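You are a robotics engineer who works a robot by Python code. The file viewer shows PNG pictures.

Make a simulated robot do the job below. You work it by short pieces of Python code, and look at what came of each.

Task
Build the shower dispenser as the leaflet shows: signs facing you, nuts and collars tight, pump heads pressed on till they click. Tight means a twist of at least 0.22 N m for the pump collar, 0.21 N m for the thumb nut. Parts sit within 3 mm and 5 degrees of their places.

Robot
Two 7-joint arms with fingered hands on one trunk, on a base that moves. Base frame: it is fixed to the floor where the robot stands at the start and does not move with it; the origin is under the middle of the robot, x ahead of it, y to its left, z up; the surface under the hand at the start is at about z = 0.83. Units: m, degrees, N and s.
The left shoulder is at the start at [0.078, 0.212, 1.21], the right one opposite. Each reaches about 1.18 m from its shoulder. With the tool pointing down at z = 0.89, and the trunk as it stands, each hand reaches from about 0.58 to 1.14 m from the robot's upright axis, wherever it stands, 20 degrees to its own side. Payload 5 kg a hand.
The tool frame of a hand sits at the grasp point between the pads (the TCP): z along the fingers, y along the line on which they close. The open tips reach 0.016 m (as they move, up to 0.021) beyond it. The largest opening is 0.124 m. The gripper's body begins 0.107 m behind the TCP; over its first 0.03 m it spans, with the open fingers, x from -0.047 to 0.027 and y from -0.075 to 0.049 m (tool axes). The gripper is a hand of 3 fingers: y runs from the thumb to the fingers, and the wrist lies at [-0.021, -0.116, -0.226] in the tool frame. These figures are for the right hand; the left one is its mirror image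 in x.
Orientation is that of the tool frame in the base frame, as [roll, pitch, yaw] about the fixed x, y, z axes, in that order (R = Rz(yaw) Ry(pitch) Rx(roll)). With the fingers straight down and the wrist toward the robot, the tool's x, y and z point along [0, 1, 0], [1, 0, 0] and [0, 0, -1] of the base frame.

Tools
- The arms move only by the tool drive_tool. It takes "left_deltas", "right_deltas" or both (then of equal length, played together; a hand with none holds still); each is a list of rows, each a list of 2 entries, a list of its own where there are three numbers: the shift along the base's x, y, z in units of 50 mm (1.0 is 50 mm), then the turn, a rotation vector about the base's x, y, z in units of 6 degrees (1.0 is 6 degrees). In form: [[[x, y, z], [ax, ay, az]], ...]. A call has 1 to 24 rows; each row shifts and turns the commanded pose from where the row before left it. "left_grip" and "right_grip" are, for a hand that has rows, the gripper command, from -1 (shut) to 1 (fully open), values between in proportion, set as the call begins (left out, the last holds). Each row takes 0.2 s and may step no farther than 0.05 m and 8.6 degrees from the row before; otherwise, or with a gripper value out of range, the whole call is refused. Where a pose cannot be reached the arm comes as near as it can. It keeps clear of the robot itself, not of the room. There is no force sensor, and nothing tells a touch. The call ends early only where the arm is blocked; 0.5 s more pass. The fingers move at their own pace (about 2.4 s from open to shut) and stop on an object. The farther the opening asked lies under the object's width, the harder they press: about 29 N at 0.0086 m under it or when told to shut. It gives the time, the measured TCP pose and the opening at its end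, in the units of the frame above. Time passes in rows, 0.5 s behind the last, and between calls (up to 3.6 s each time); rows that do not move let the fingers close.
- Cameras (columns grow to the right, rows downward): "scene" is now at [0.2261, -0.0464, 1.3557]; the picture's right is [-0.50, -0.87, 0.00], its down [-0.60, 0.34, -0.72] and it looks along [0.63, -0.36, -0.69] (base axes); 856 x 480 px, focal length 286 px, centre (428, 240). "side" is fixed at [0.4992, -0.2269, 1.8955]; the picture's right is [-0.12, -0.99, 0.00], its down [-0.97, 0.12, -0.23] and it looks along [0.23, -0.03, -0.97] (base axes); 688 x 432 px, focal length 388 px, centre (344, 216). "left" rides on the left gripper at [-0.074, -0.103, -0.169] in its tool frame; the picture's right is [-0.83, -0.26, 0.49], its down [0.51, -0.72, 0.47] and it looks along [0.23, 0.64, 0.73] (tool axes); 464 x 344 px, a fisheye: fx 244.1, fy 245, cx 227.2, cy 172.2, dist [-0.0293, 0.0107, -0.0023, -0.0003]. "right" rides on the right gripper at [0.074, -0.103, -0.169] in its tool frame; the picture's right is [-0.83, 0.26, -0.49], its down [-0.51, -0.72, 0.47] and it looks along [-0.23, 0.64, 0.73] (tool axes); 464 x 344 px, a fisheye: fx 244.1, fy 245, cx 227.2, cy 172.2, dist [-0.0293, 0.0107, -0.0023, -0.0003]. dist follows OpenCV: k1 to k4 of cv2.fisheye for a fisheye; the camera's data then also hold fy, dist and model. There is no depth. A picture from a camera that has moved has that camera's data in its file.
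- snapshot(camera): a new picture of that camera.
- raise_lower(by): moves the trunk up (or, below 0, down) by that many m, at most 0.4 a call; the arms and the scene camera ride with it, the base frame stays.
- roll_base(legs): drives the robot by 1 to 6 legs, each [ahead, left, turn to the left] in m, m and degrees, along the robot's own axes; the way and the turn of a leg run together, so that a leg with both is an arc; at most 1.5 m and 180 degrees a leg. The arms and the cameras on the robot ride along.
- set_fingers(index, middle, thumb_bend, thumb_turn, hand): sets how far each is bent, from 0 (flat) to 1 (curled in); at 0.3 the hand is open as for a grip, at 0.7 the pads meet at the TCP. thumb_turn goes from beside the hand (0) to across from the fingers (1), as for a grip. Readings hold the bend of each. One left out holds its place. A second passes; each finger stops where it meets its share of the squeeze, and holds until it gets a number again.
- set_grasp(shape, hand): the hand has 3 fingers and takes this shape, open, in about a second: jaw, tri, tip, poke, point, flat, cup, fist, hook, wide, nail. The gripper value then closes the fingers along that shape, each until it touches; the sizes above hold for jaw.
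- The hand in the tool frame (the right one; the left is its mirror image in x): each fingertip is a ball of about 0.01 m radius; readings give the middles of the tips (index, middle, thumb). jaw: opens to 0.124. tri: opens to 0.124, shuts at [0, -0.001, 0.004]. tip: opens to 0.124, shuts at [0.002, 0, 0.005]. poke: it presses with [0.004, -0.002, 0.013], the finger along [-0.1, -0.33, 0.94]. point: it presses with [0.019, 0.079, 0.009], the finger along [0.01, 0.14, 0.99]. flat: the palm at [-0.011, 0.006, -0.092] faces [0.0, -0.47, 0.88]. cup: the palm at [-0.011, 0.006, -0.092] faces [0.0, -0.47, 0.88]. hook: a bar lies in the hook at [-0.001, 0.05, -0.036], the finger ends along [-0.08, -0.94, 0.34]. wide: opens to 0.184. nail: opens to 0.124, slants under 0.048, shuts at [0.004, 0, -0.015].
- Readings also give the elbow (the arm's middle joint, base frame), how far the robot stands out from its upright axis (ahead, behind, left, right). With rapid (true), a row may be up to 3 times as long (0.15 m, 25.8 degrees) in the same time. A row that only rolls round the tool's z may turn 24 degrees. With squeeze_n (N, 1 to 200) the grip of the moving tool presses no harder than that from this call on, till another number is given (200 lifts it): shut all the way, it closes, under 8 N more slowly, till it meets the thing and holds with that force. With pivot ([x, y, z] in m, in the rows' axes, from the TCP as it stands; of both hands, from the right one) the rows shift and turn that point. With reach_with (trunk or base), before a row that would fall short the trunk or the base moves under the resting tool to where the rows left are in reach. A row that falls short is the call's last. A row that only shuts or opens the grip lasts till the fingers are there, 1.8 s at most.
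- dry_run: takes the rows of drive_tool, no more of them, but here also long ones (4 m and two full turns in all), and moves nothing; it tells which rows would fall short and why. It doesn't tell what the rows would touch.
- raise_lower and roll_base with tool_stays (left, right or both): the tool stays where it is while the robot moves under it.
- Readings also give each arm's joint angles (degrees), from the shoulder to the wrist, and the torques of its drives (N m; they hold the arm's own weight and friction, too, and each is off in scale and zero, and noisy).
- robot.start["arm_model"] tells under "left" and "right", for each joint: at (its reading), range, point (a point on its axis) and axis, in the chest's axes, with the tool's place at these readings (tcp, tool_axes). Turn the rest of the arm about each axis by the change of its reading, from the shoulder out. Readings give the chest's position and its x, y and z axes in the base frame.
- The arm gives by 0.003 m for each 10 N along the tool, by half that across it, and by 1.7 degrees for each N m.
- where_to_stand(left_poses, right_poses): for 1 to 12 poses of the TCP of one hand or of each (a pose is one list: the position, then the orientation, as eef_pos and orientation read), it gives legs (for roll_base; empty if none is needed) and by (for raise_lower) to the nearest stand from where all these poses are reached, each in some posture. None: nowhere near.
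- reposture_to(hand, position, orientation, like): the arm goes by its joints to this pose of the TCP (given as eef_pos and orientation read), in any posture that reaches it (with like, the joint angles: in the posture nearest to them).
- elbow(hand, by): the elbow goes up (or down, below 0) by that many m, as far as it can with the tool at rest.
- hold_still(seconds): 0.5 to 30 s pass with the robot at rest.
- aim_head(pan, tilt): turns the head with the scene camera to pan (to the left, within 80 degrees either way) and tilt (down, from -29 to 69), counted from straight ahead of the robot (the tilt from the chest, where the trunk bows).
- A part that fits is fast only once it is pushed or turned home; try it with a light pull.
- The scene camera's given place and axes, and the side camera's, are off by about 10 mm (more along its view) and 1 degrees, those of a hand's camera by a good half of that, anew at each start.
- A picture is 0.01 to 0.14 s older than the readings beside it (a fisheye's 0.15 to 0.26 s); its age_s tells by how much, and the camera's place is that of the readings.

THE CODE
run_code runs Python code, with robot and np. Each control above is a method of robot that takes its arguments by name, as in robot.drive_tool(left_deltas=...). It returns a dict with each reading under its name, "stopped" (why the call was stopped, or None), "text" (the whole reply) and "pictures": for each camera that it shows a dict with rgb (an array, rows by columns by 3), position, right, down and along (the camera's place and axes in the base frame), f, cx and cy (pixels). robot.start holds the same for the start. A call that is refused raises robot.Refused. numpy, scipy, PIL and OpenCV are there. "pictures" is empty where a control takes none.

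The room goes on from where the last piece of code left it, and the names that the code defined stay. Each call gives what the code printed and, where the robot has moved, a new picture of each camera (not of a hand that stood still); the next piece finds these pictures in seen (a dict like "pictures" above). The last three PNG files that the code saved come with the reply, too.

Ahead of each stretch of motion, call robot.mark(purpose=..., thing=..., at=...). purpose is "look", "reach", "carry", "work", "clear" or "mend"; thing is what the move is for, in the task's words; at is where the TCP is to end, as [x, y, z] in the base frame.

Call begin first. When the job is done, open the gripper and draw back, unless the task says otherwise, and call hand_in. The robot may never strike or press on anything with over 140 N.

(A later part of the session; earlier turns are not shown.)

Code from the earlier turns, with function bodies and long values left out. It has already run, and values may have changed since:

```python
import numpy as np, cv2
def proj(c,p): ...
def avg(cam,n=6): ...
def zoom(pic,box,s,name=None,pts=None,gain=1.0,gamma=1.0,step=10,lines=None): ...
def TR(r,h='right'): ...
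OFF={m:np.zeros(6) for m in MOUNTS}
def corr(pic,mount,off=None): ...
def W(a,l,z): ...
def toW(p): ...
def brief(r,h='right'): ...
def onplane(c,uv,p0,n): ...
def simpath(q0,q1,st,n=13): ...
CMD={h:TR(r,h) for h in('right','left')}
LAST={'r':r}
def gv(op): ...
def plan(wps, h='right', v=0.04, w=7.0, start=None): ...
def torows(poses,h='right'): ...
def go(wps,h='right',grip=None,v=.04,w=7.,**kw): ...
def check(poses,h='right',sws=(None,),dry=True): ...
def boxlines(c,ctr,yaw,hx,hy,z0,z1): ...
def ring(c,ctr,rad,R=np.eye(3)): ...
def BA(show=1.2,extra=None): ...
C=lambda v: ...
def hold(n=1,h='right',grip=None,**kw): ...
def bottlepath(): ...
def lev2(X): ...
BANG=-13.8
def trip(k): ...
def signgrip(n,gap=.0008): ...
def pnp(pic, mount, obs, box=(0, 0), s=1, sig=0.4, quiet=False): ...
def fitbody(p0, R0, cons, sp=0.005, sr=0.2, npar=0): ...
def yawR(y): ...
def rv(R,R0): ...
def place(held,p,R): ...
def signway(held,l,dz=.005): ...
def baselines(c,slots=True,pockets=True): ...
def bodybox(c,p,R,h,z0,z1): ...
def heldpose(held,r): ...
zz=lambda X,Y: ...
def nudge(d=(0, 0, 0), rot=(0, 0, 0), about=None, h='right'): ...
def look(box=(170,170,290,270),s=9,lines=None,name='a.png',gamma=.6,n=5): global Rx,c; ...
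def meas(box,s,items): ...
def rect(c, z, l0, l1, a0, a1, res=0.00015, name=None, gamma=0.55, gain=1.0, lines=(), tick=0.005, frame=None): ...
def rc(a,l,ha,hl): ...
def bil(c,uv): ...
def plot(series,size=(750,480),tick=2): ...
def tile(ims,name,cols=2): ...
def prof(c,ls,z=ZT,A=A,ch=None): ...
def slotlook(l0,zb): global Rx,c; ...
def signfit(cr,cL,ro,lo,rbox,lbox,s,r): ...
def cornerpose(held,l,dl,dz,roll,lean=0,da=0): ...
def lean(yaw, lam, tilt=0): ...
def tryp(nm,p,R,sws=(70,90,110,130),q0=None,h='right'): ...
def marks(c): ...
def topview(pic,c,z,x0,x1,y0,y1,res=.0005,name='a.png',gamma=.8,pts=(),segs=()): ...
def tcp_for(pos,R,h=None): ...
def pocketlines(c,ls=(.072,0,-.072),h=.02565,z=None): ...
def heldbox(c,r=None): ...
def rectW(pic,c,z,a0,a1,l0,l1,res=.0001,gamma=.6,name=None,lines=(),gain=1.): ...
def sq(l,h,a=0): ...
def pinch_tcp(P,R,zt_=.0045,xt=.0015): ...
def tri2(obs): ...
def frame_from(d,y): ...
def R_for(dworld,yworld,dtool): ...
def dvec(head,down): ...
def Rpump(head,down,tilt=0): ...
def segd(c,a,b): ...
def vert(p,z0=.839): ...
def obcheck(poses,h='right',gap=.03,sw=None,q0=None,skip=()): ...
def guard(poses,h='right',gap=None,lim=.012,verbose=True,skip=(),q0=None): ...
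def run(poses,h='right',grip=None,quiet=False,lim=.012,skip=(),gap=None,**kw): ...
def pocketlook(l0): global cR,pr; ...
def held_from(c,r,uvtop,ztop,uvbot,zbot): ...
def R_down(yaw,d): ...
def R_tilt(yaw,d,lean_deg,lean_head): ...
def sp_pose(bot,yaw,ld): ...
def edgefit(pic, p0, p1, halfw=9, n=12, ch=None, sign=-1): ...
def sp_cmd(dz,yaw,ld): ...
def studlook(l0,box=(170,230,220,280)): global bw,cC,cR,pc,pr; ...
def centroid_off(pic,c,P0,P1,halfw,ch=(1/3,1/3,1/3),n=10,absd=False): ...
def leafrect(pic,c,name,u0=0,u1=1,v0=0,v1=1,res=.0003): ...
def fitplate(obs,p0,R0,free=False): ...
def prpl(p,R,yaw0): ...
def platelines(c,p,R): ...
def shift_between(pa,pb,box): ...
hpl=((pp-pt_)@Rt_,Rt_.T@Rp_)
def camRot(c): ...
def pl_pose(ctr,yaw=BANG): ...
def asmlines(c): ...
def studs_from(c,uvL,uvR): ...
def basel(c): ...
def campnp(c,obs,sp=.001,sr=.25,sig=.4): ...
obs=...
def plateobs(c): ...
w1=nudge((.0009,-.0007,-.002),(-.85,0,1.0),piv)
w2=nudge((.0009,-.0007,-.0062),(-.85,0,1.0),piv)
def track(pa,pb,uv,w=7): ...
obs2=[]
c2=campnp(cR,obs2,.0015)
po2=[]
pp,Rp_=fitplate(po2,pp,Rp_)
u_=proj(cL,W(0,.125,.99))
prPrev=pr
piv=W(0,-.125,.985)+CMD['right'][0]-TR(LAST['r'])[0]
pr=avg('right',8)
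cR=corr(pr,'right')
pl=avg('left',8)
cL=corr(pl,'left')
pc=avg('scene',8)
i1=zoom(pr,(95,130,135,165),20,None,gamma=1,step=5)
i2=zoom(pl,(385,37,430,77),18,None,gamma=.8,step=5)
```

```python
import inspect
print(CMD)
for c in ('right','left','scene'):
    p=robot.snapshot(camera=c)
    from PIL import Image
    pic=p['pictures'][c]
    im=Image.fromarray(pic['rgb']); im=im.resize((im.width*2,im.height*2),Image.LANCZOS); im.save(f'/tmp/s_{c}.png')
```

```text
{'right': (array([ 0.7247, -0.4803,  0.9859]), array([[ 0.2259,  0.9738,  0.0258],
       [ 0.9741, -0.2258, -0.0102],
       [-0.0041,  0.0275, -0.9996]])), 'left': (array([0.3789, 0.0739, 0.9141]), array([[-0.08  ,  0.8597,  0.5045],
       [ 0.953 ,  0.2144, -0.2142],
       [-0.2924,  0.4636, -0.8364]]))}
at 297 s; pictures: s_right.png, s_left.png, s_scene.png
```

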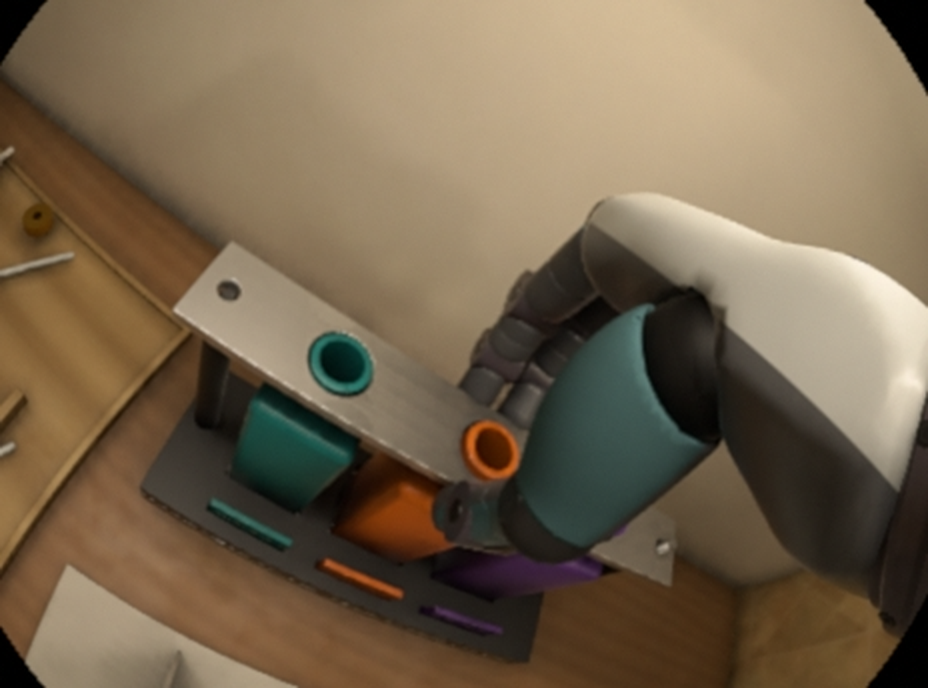

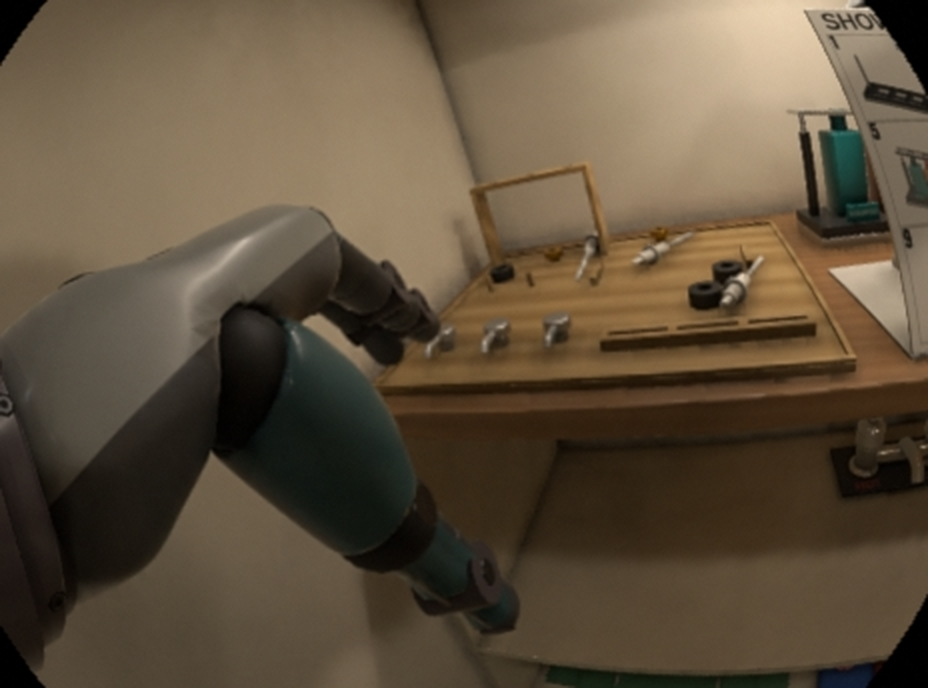

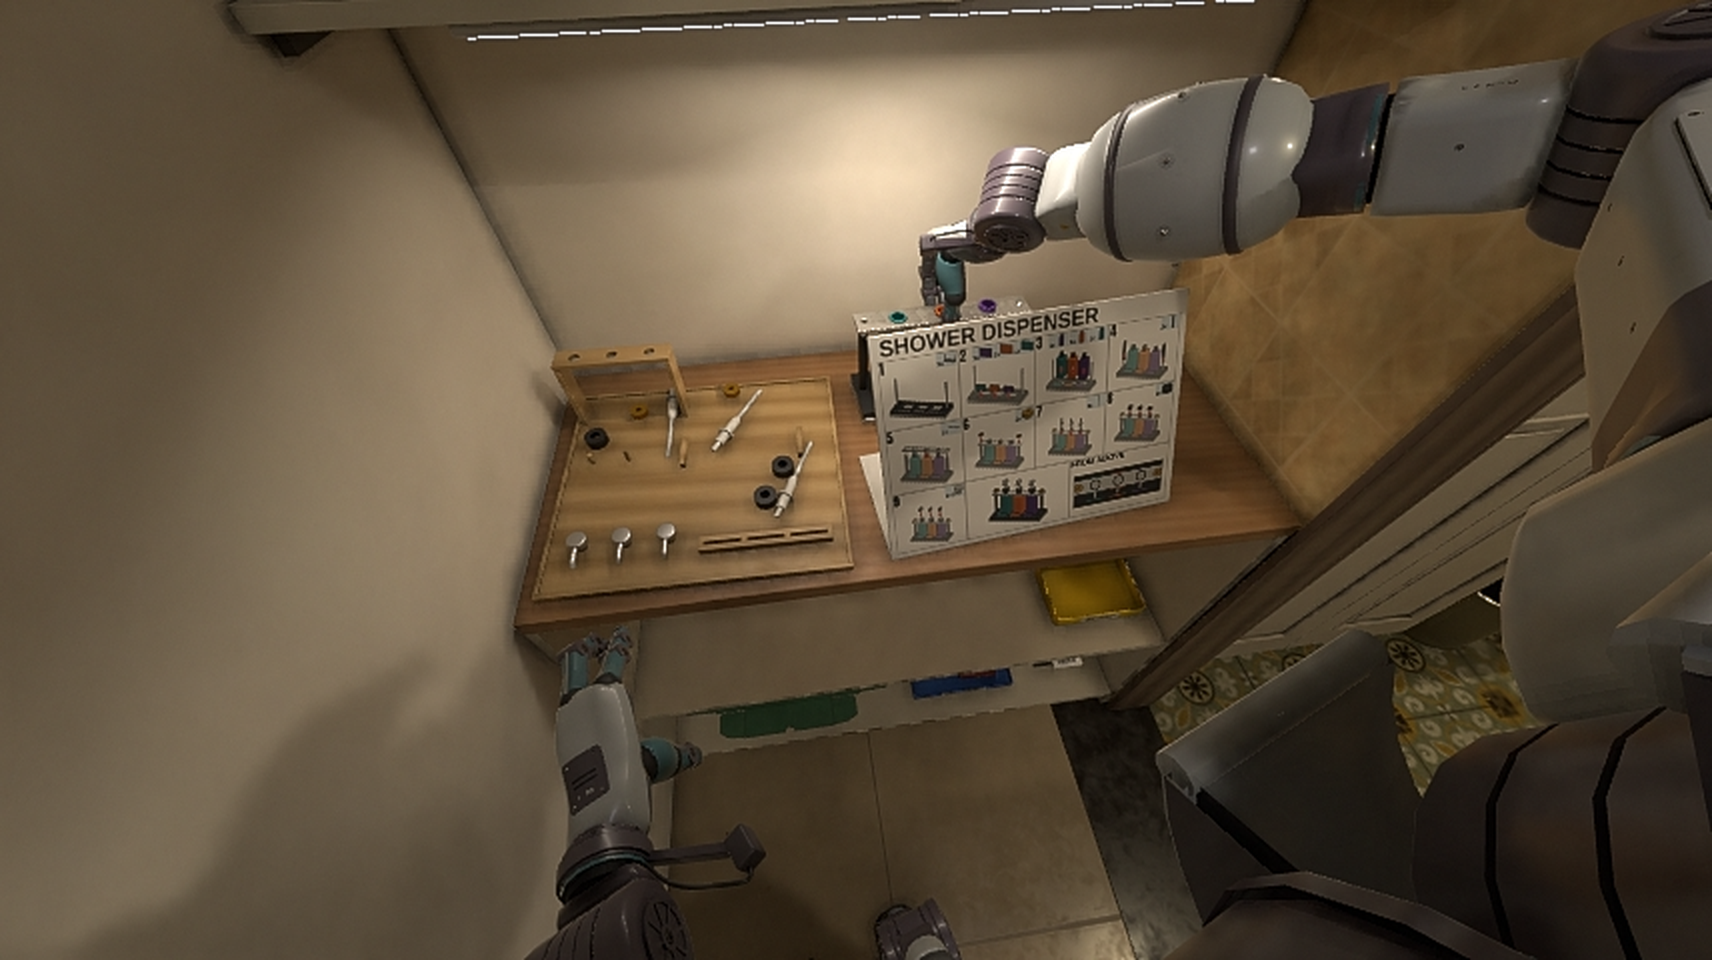

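```python
pr=avg('right',10);pl=avg('left',10);ps=avg('scene',10)
a=zoom(pr,(100,130,130,160),20,gain=1.3,step=5)
b=zoom(pl,(385,45,445,105),10,gain=1.3)
c=zoom(ps,(420,145,460,185),15,gain=1.2)
d=zoom(pr,(315,255,345,285),20,gain=1.5,step=5)
tile([a,b,c,d],'/tmp/t.png')
pr0,pl0,ps0=pr,pl,ps
```

```text
at 297 s; pictures: t.png
```

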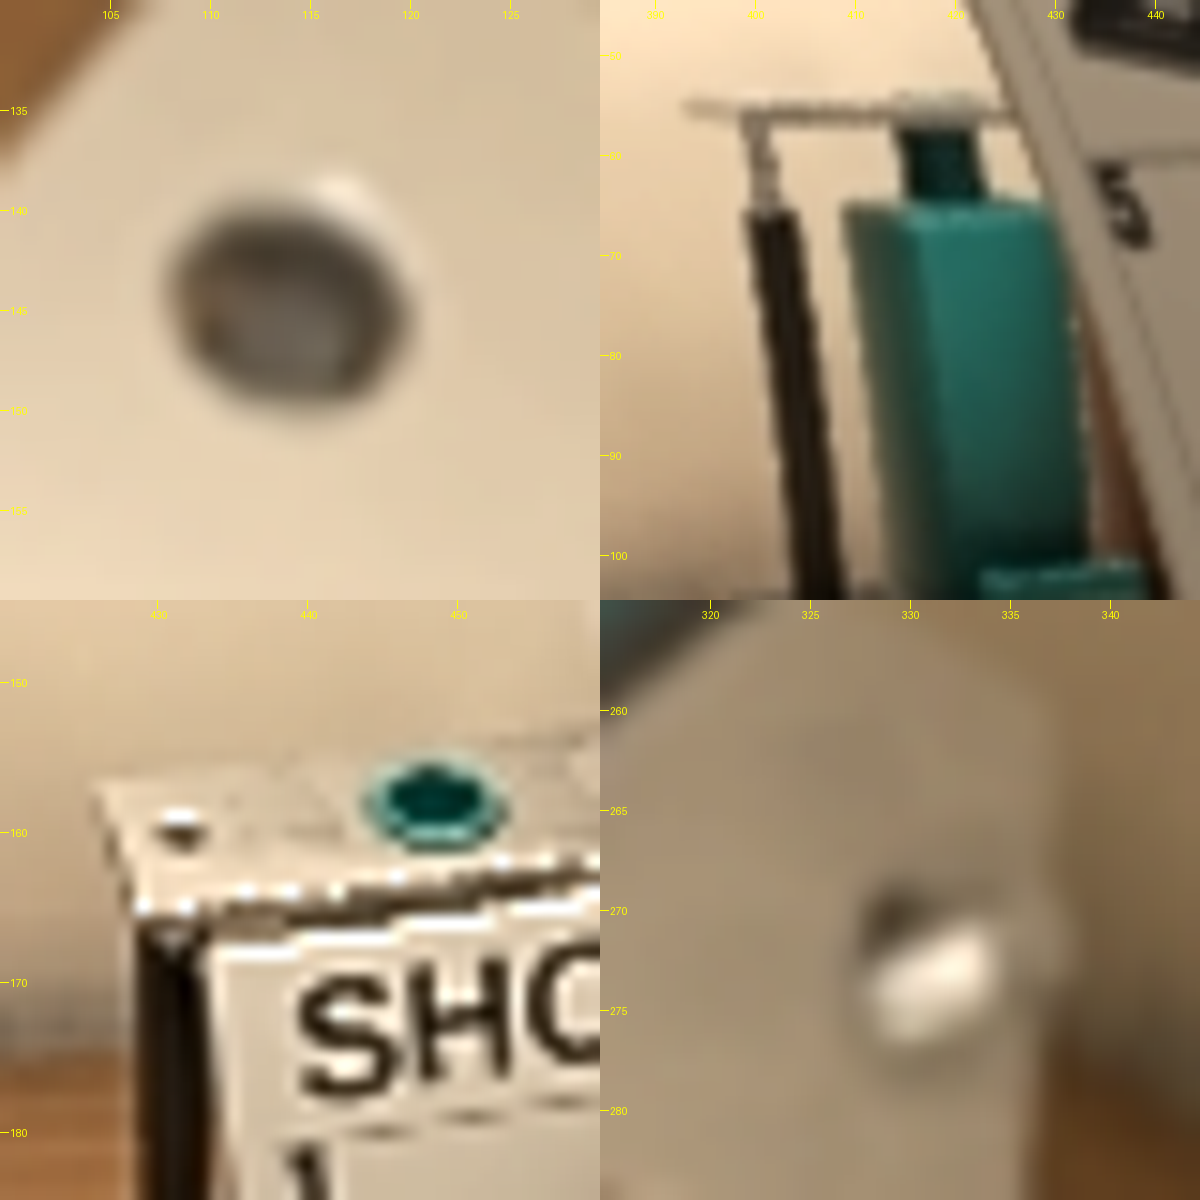

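```python
robot.mark(purpose='carry',thing='top plate',at=[0.7247,-0.4803,0.974])
r=go([(*nudge((0,0,-.003)),.002)])
pr=avg('right',10);pl=avg('left',10);ps=avg('scene',10)
a=zoom(pr,(100,130,130,160),20,gain=1.3,step=5)
b=zoom(pl,(385,45,445,105),10,gain=1.3)
c=zoom(ps,(420,145,460,185),15,gain=1.2)
d=zoom(pr,(315,255,345,285),20,gain=1.5,step=5)
tile([a,b,c,d],'/tmp/t.png')
```

```text
guard n 3 q [104, 67, -118, 96, -128, 43, -115] err 0.0 {'orangeN': (0.044, 2)}
stopped: None | t 297.8 | pos [0.7226, -0.4793, 0.9825] [178.6, 0.2, 76.9] gap 0.0355 bend [0.59, 0.59, 0.58, 1.0]
  q [104.5, 66.8, -118.2, 96.6, -127.9, 43.6, -115.3] elbow [0.2275, -0.6391, 1.3794] chest [-0.0088, 0.001, 1.3752] pitch 8.6
  clear {'leaf': 0.063, 'shelf': 0.093, 'back': 0.066, 'right': 0.09} sw 108
  off cmd mm [-2.1  1.  -0.4] deg [ 0.07  0.16 -0.04]
at 298 s; pictures: scene, side, t.png
```

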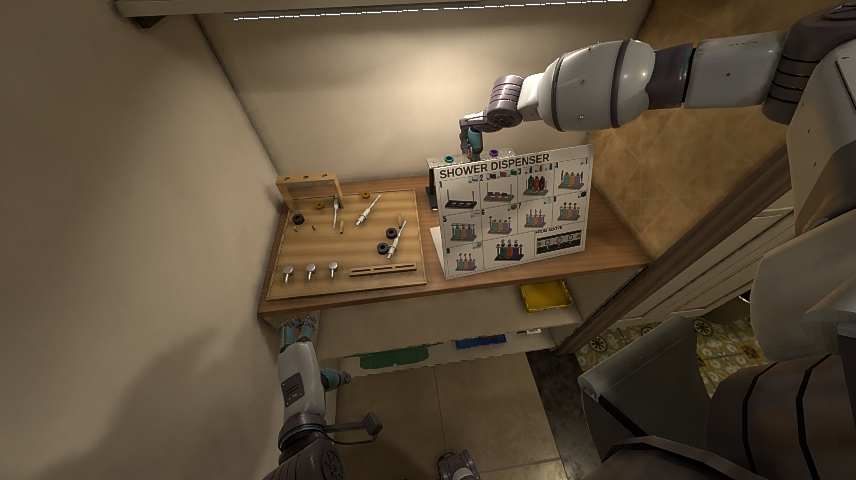

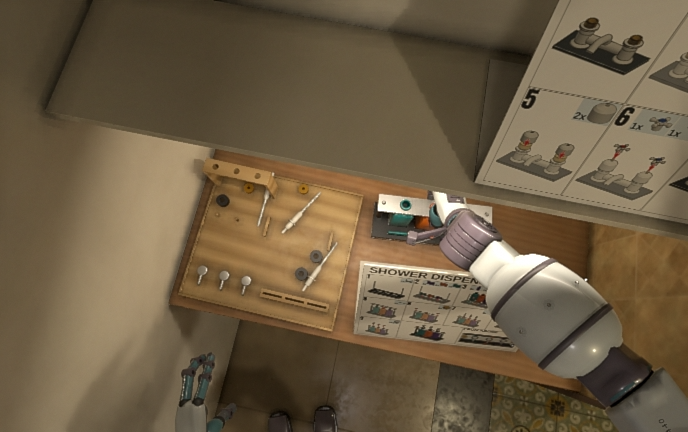

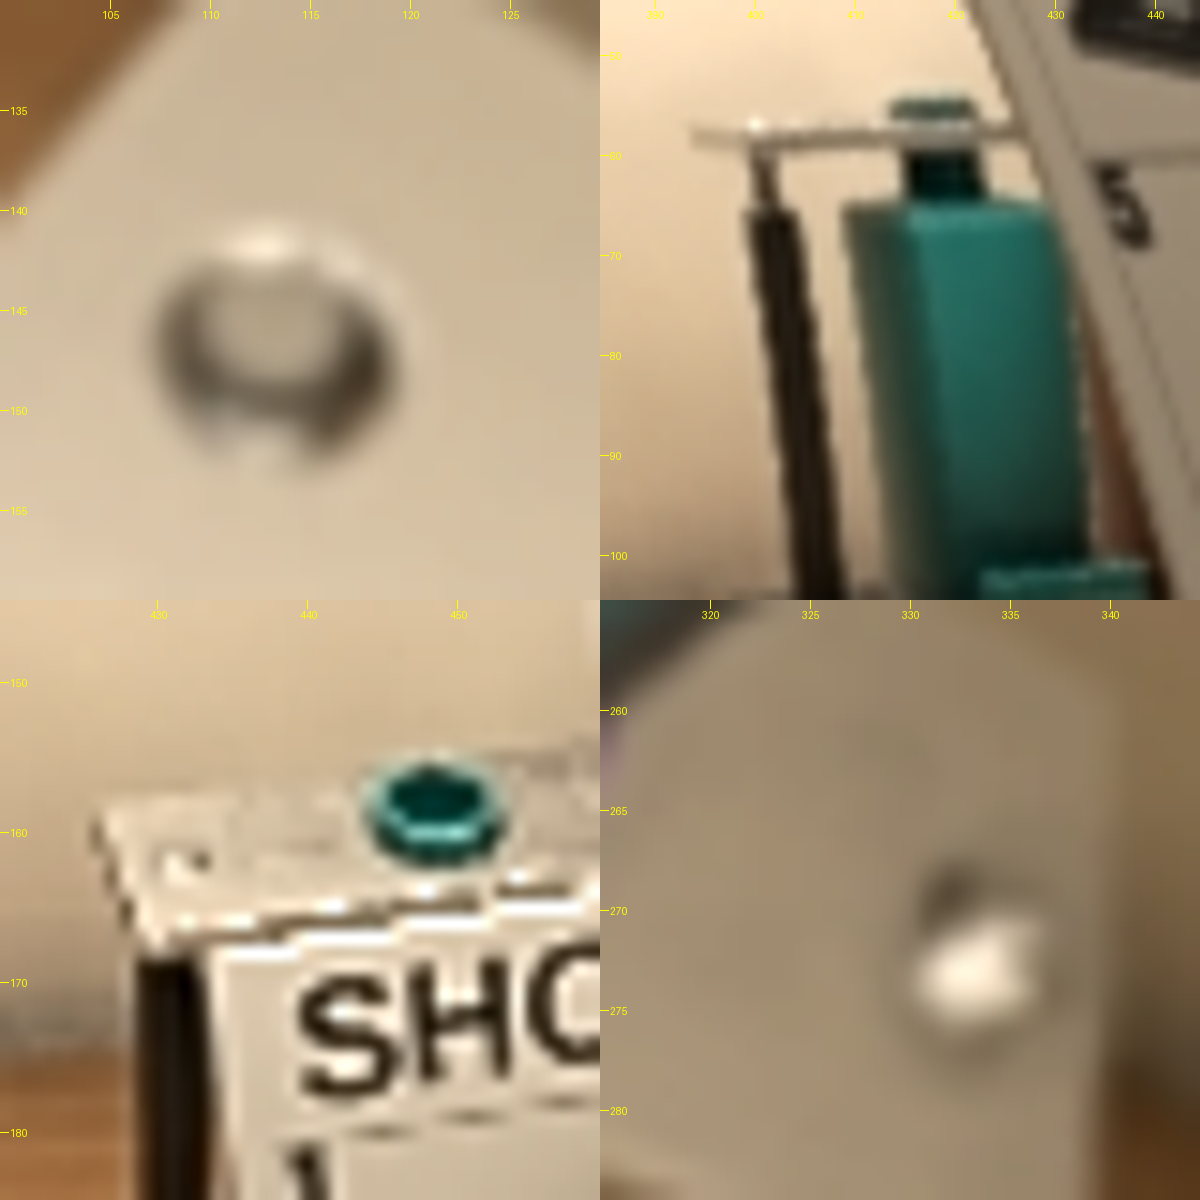

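```python
r=go([(*nudge((0,0,-.004)),.002)])
pr=avg('right',10);pl=avg('left',10);ps=avg('scene',10)
a=zoom(pr,(100,130,130,160),20,gain=1.3,step=5)
b=zoom(pl,(385,45,445,105),10,gain=1.3)
c=zoom(ps,(420,130,520,180),6,gain=1.0)
d=zoom(pr,(315,255,345,285),20,gain=1.5,step=5)
tile([a,b,c,d],'/tmp/t.png')
zoom(pr,(60,100,360,344),4,'/tmp/u.png',gain=1.3,step=20)
```

```text
guard n 4 q [104, 67, -118, 96, -128, 43, -115] err 0.0 {'orangeN': (0.041, 3)}
stopped: None | t 298.8 | pos [0.7226, -0.4795, 0.9797] [178.6, 0.2, 76.9] gap 0.0358 bend [0.59, 0.59, 0.58, 1.0]
  q [104.0, 66.7, -118.1, 96.5, -128.2, 43.3, -114.9] elbow [0.2281, -0.6402, 1.3771] chest [-0.0087, 0.001, 1.3752] pitch 8.6
  clear {'leaf': 0.059, 'shelf': 0.095, 'back': 0.066, 'right': 0.09} sw 108
  off cmd mm [-2.1  0.8  0.8] deg [ 0.07  0.16 -0.04]
at 299 s; pictures: scene, right, side, t.png, u.png
```

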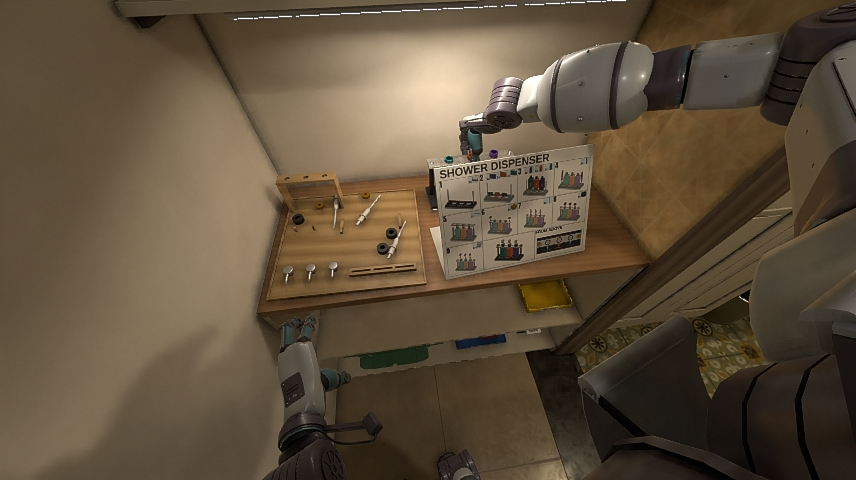

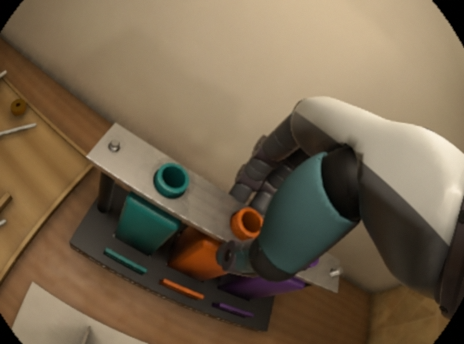

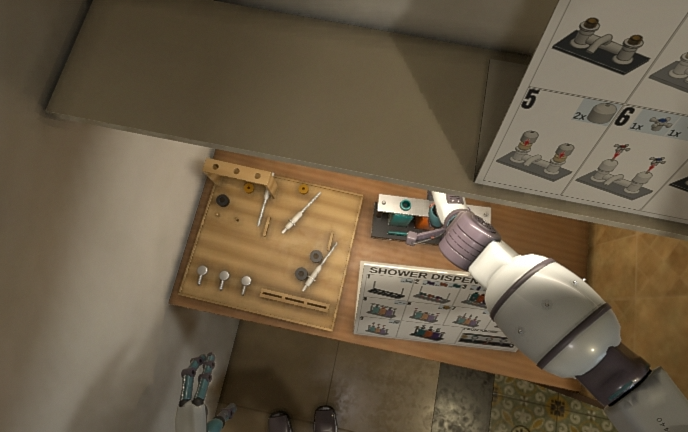

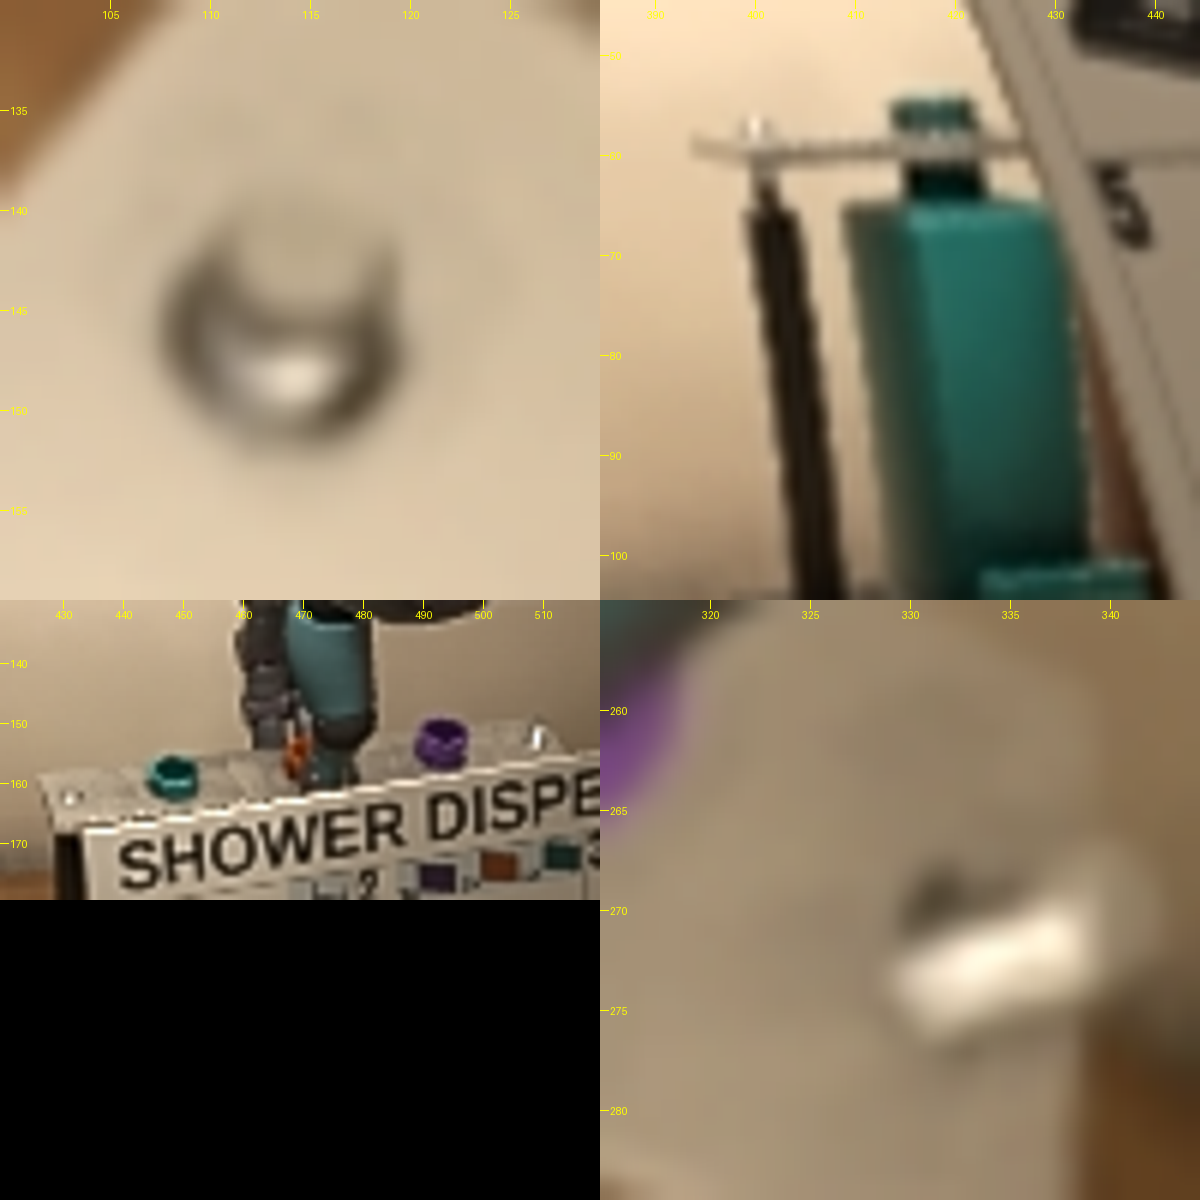

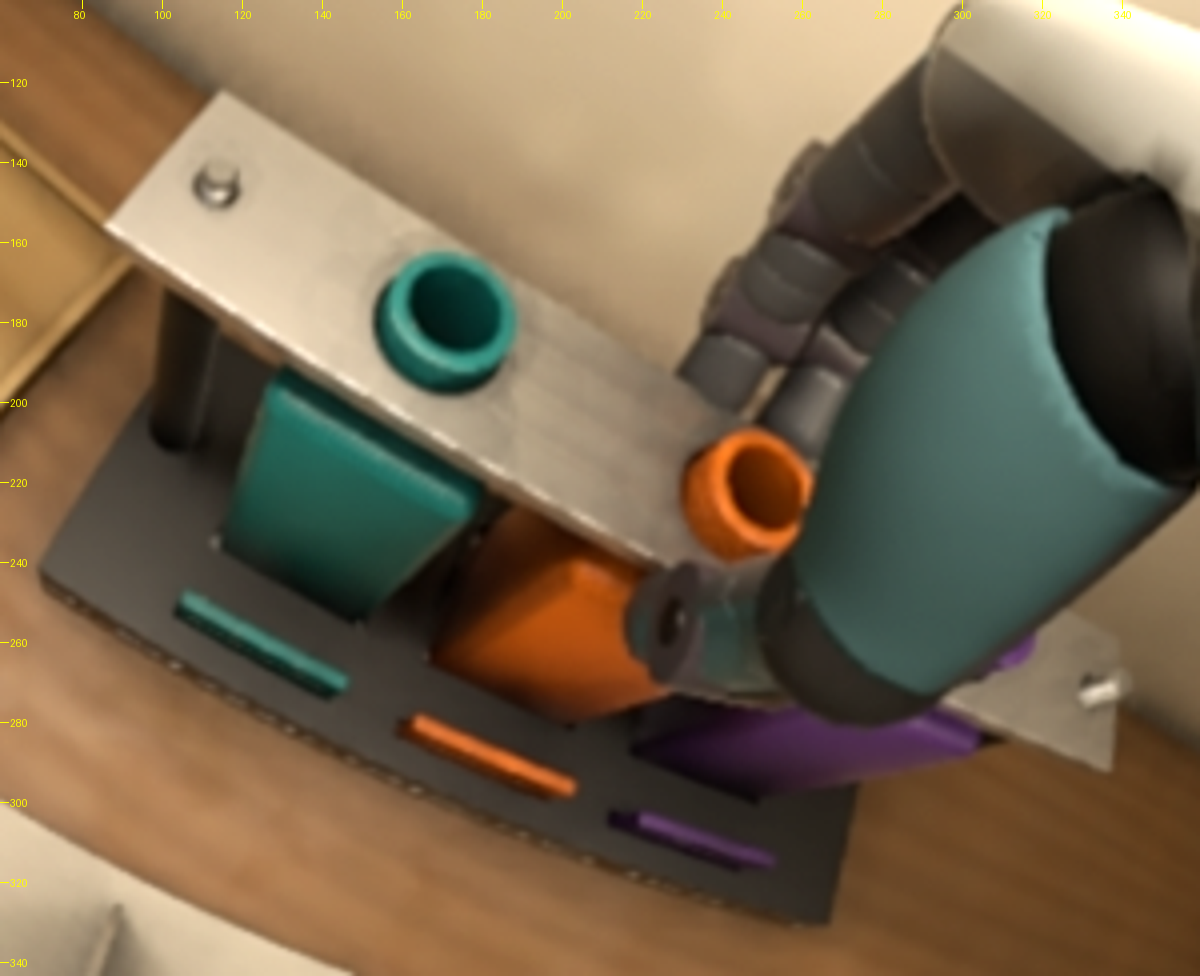

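```python
r=go([(*nudge((0,0,-.0055)),.003)])
pl=avg('left',10)
b=zoom(pl,(385,45,445,105),10,gain=1.3)
pr=avg('right',10)
a=zoom(pr,(60,100,360,344),3,gain=1.3,step=20)
tile([a,b],'/tmp/t.png')
print(r['right_torques'] if 'right_torques' in r else [k for k in r.keys()])
```

```text
guard n 3 q [103, 67, -118, 96, -129, 43, -115] err 0.0 {'orangeN': (0.037, 2)}
stopped: None | t 299.5 | pos [0.7222, -0.4782, 0.9738] [178.6, 0.2, 76.9] gap 0.0358 bend [0.59, 0.59, 0.58, 1.0]
  q [103.5, 66.5, -118.1, 96.2, -128.7, 43.0, -114.6] elbow [0.2311, -0.637, 1.3761] chest [-0.0088, 0.001, 1.3752] pitch 8.6
  clear {'leaf': 0.054, 'shelf': 0.097, 'back': 0.066, 'right': 0.091} sw 108
  off cmd mm [-2.5  2.1  0.4] deg [ 0.07  0.16 -0.04]
['stopped', 'text', 'clock', 'left_eef_pos', 'left_orientation', 'left_finger_gap', 'left_shape', 'left_bend', 'left_fingertips', 'left_joint angles', 'left_joint torques', 'left_elbow', 'right_eef_pos', 'right_orientation', 'right_finger_gap', 'right_shape', 'right_bend', 'right_fingertips', 'right_joint angles', 'right_joint torques', 'right_elbow', "right joints allow a turn about the tool's z of", 'trunk travel left (down, up)', 'robot x, y, heading', 'stands out', 'chest position', 'chest axes', 'head pan, tilt', 'pictures']
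at 300 s; pictures: scene, right, side, t.png
```

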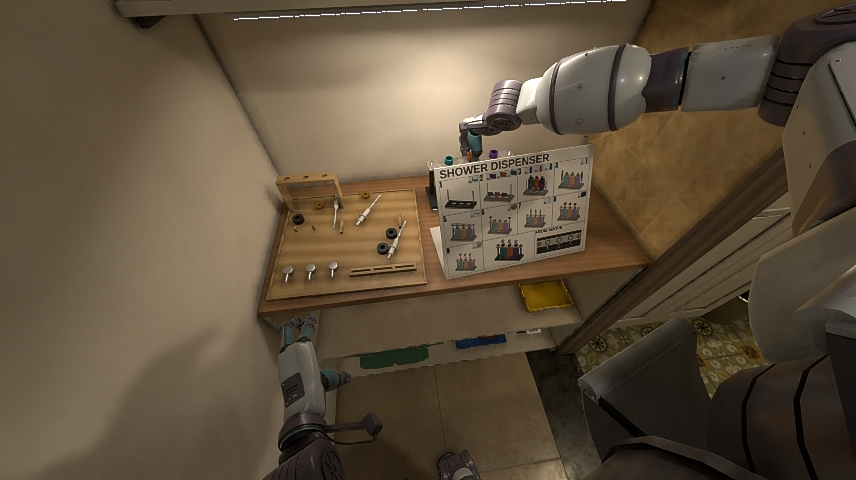

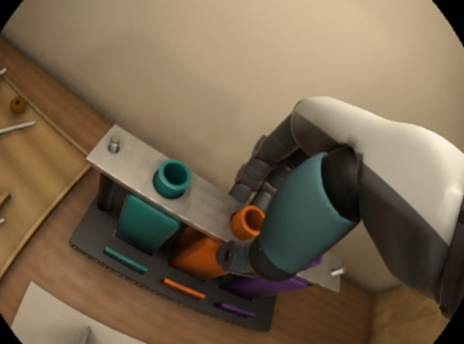

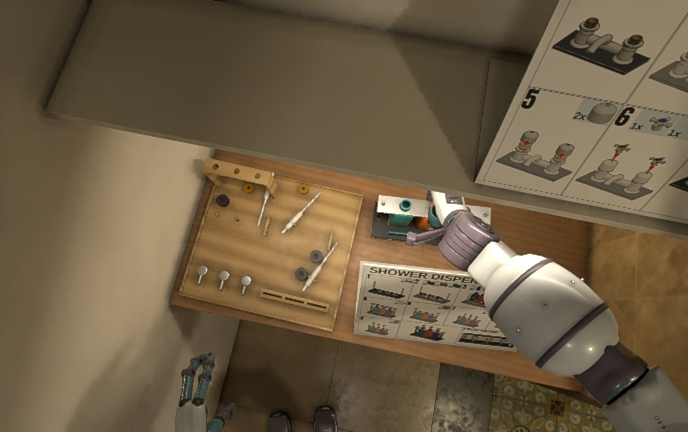

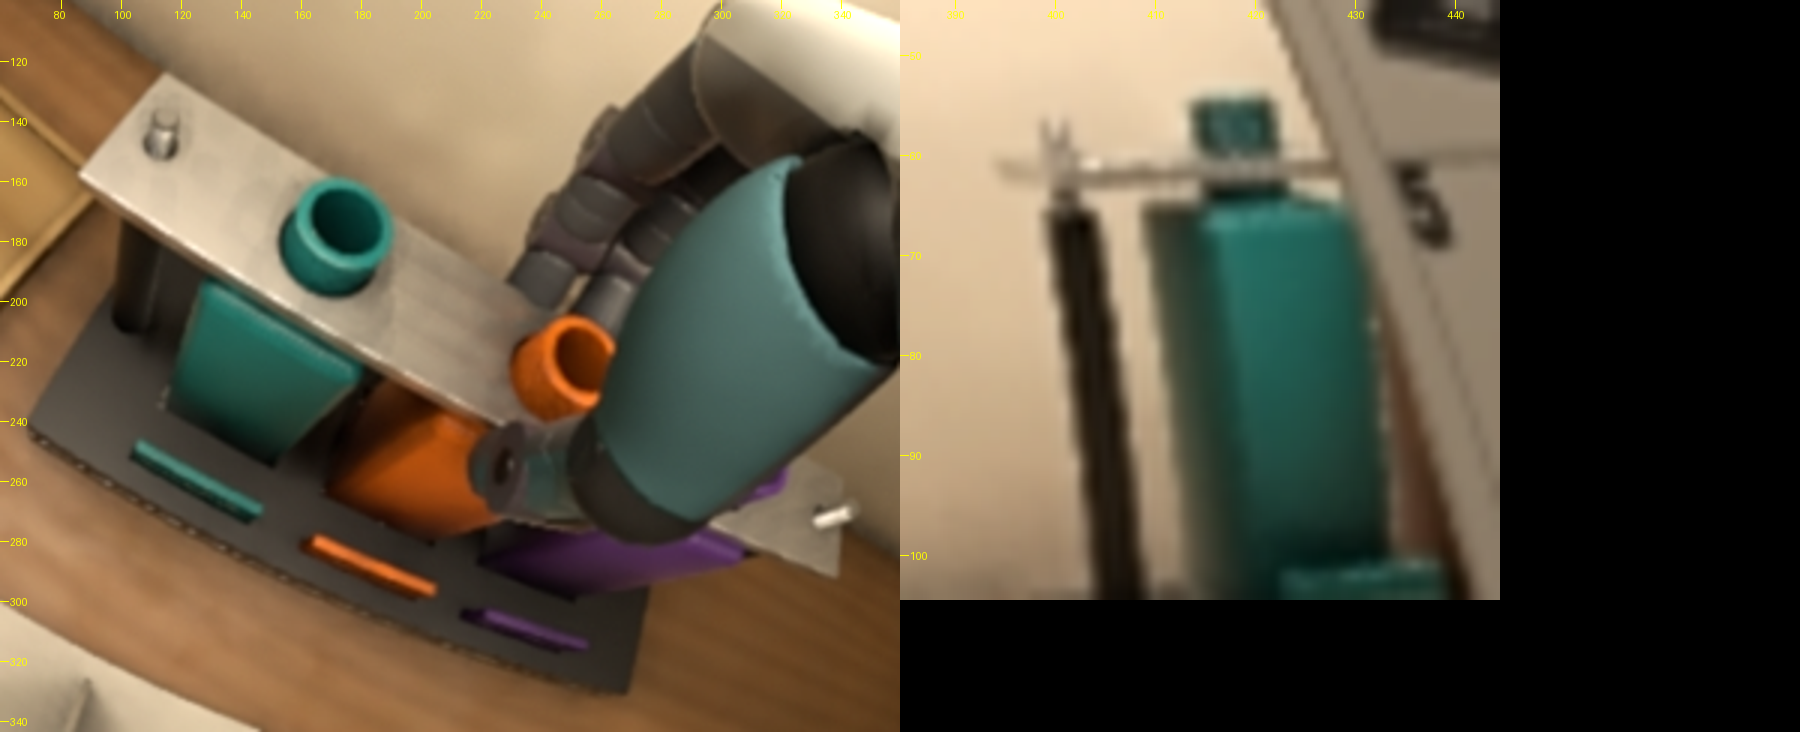

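```python
robot.mark(purpose='clear',thing='top plate',at=[0.7247,-0.4803,0.974])
r=hold(2,grip=gv(.058))
pl=avg('left',10)
b=zoom(pl,(385,45,445,105),10,gain=1.3)
pr=avg('right',10)
a=zoom(pr,(60,100,360,344),3,gain=1.3,step=20)
tile([a,b],'/tmp/t.png')
print(r['right_joint torques'],r["right joints allow a turn about the tool's z of"],r['trunk travel left (down, up)'])
print(robot.start['arm_model']['right'])
```

```text
guard n 2 q [103, 67, -118, 96, -129, 43, -115] err 0.0 {'orangeN': (0.037, 1)}
stopped: None | t 301.1 | pos [0.7221, -0.4781, 0.9738] [178.6, 0.3, 77.0] gap 0.0564 bend [0.52, 0.52, 0.53, 1.0]
  q [103.5, 66.5, -118.1, 96.2, -128.7, 42.9, -114.7] elbow [0.2324, -0.6398, 1.3752] chest [-0.009, 0.0011, 1.3752] pitch 8.6
  clear {'leaf': 0.055, 'shelf': 0.097, 'back': 0.066, 'right': 0.091} sw 108
  off cmd mm [-2.6  2.2  0.4] deg [-0.02  0.18  0.06]
[32.13, -3.3, 13.02, -1.62, -0.34, -0.05, 0.38] [320.0, -20.0] [-0.555, 0.008]
{'at': [64.97, 75.85, -12.14, 131.29, -109.56, 89.46, -137.27], 'range': [[-66.0, 170.0], [-23.0, 147.0], [-147.0, 147.0], [2.0, 144.0], [-164.0, 164.0], [-115.0, 115.0], [-172.0, 172.0]], 'point': [[0.02, -0.1279, 0.0], [0.02, -0.2117, 0.0], [0.0518, -0.3509, -0.0149], [0.1474, -0.6738, -0.0208], [0.2105, -0.6028, 0.0899], [0.3016, -0.3991, 0.2908], [0.352, -0.3991, 0.2688]], 'axis': [[0.0, -1.0, 0.0], [-0.4231, 0.0, -0.9061], [0.2215, -0.9696, -0.1035], [-0.7699, -0.239, 0.5916], [0.3034, 0.6785, 0.669], [-0.2711, 0.7345, -0.622], [0.9163, -0.0009, -0.4005]], 'slides': [False, False, False, False, False, False, False], 'tcp': [0.5132, -0.3779, 0.1511], 'tool_axes': [[0.0008, 1.0, -0.0004], [0.8713, -0.0005, 0.4908], [0.4908, -0.0008, -0.8713]]}
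at 301 s; pictures: scene, right, side, t.png
```

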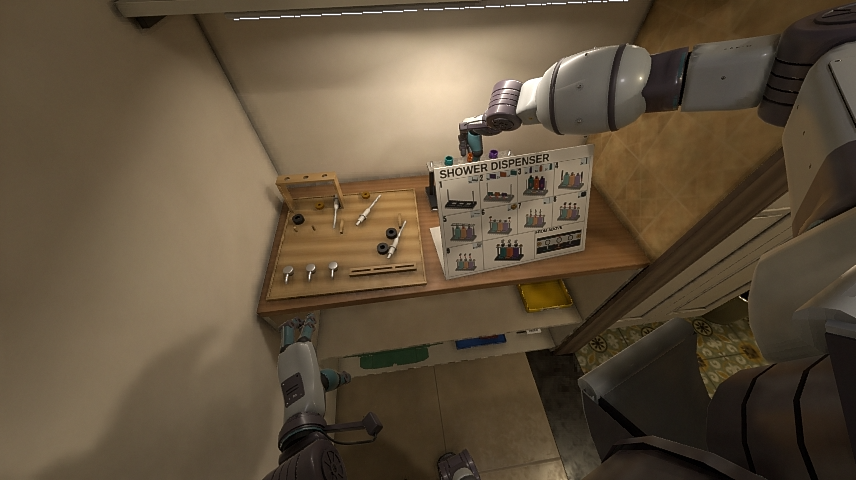

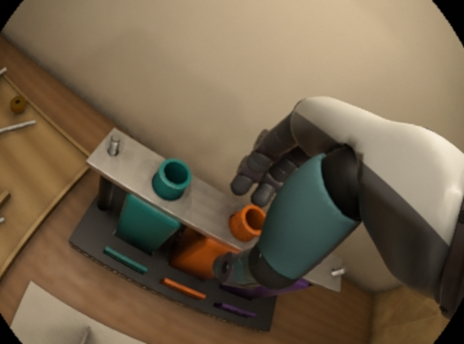

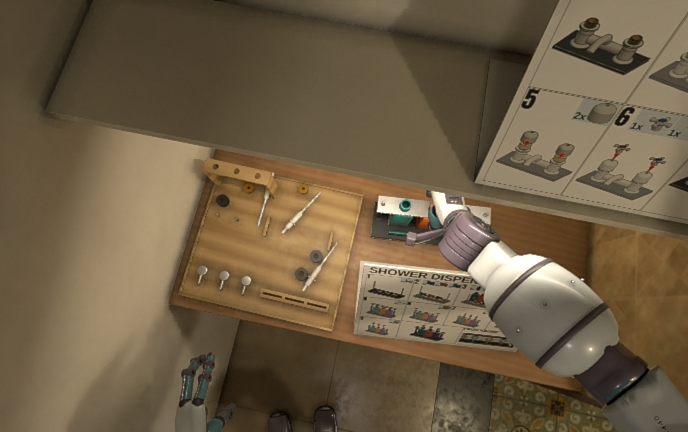

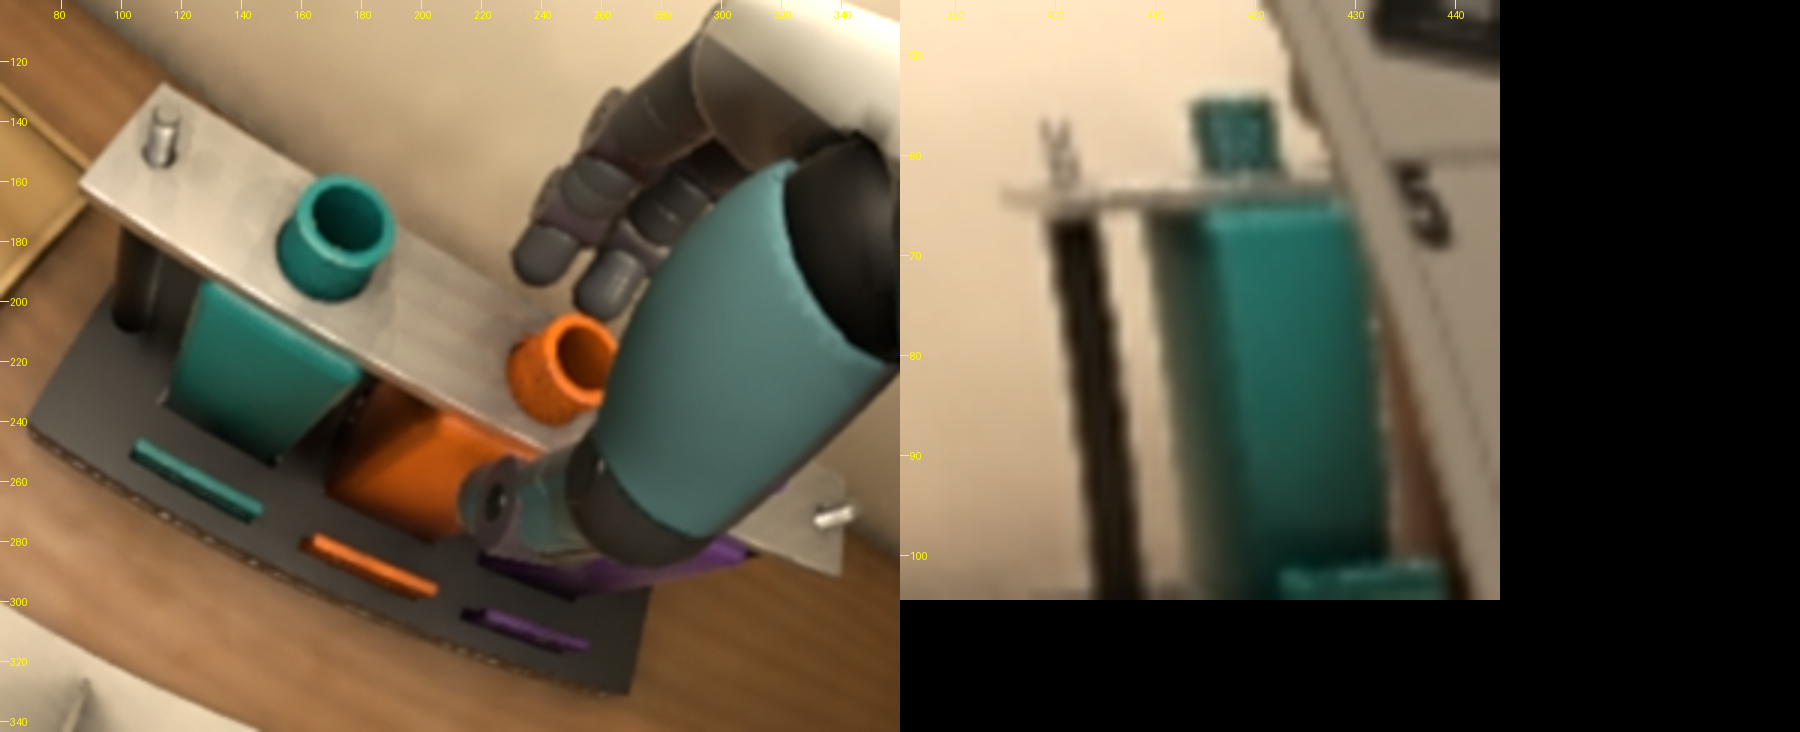

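```python
print(OFF)
ps=avg('scene',12);pd=avg('side',12)
zoom(ps,(430,140,600,285),9,'/tmp/a.png',gain=1.4)
zoom(ps,(265,165,435,305),9,'/tmp/b.png',gain=1.5)
zoom(pd,(170,150,370,335),8,'/tmp/c.png',gain=1.5)
```

```text
{'scene': array([-0.0023,  0.0019,  0.0048, -0.0005, -0.0115, -0.005 ]), 'side': array([ 0.0023, -0.0025,  0.0086,  0.0148,  0.0043, -0.006 ]), 'right': array([-0.0046,  0.0013,  0.0022,  0.0072, -0.0096,  0.0095]), 'left': array([ 0.0009, -0.0011, -0.0027, -0.002 , -0.0012,  0.0028])}
at 301 s; pictures: a.png, b.png, c.png
```

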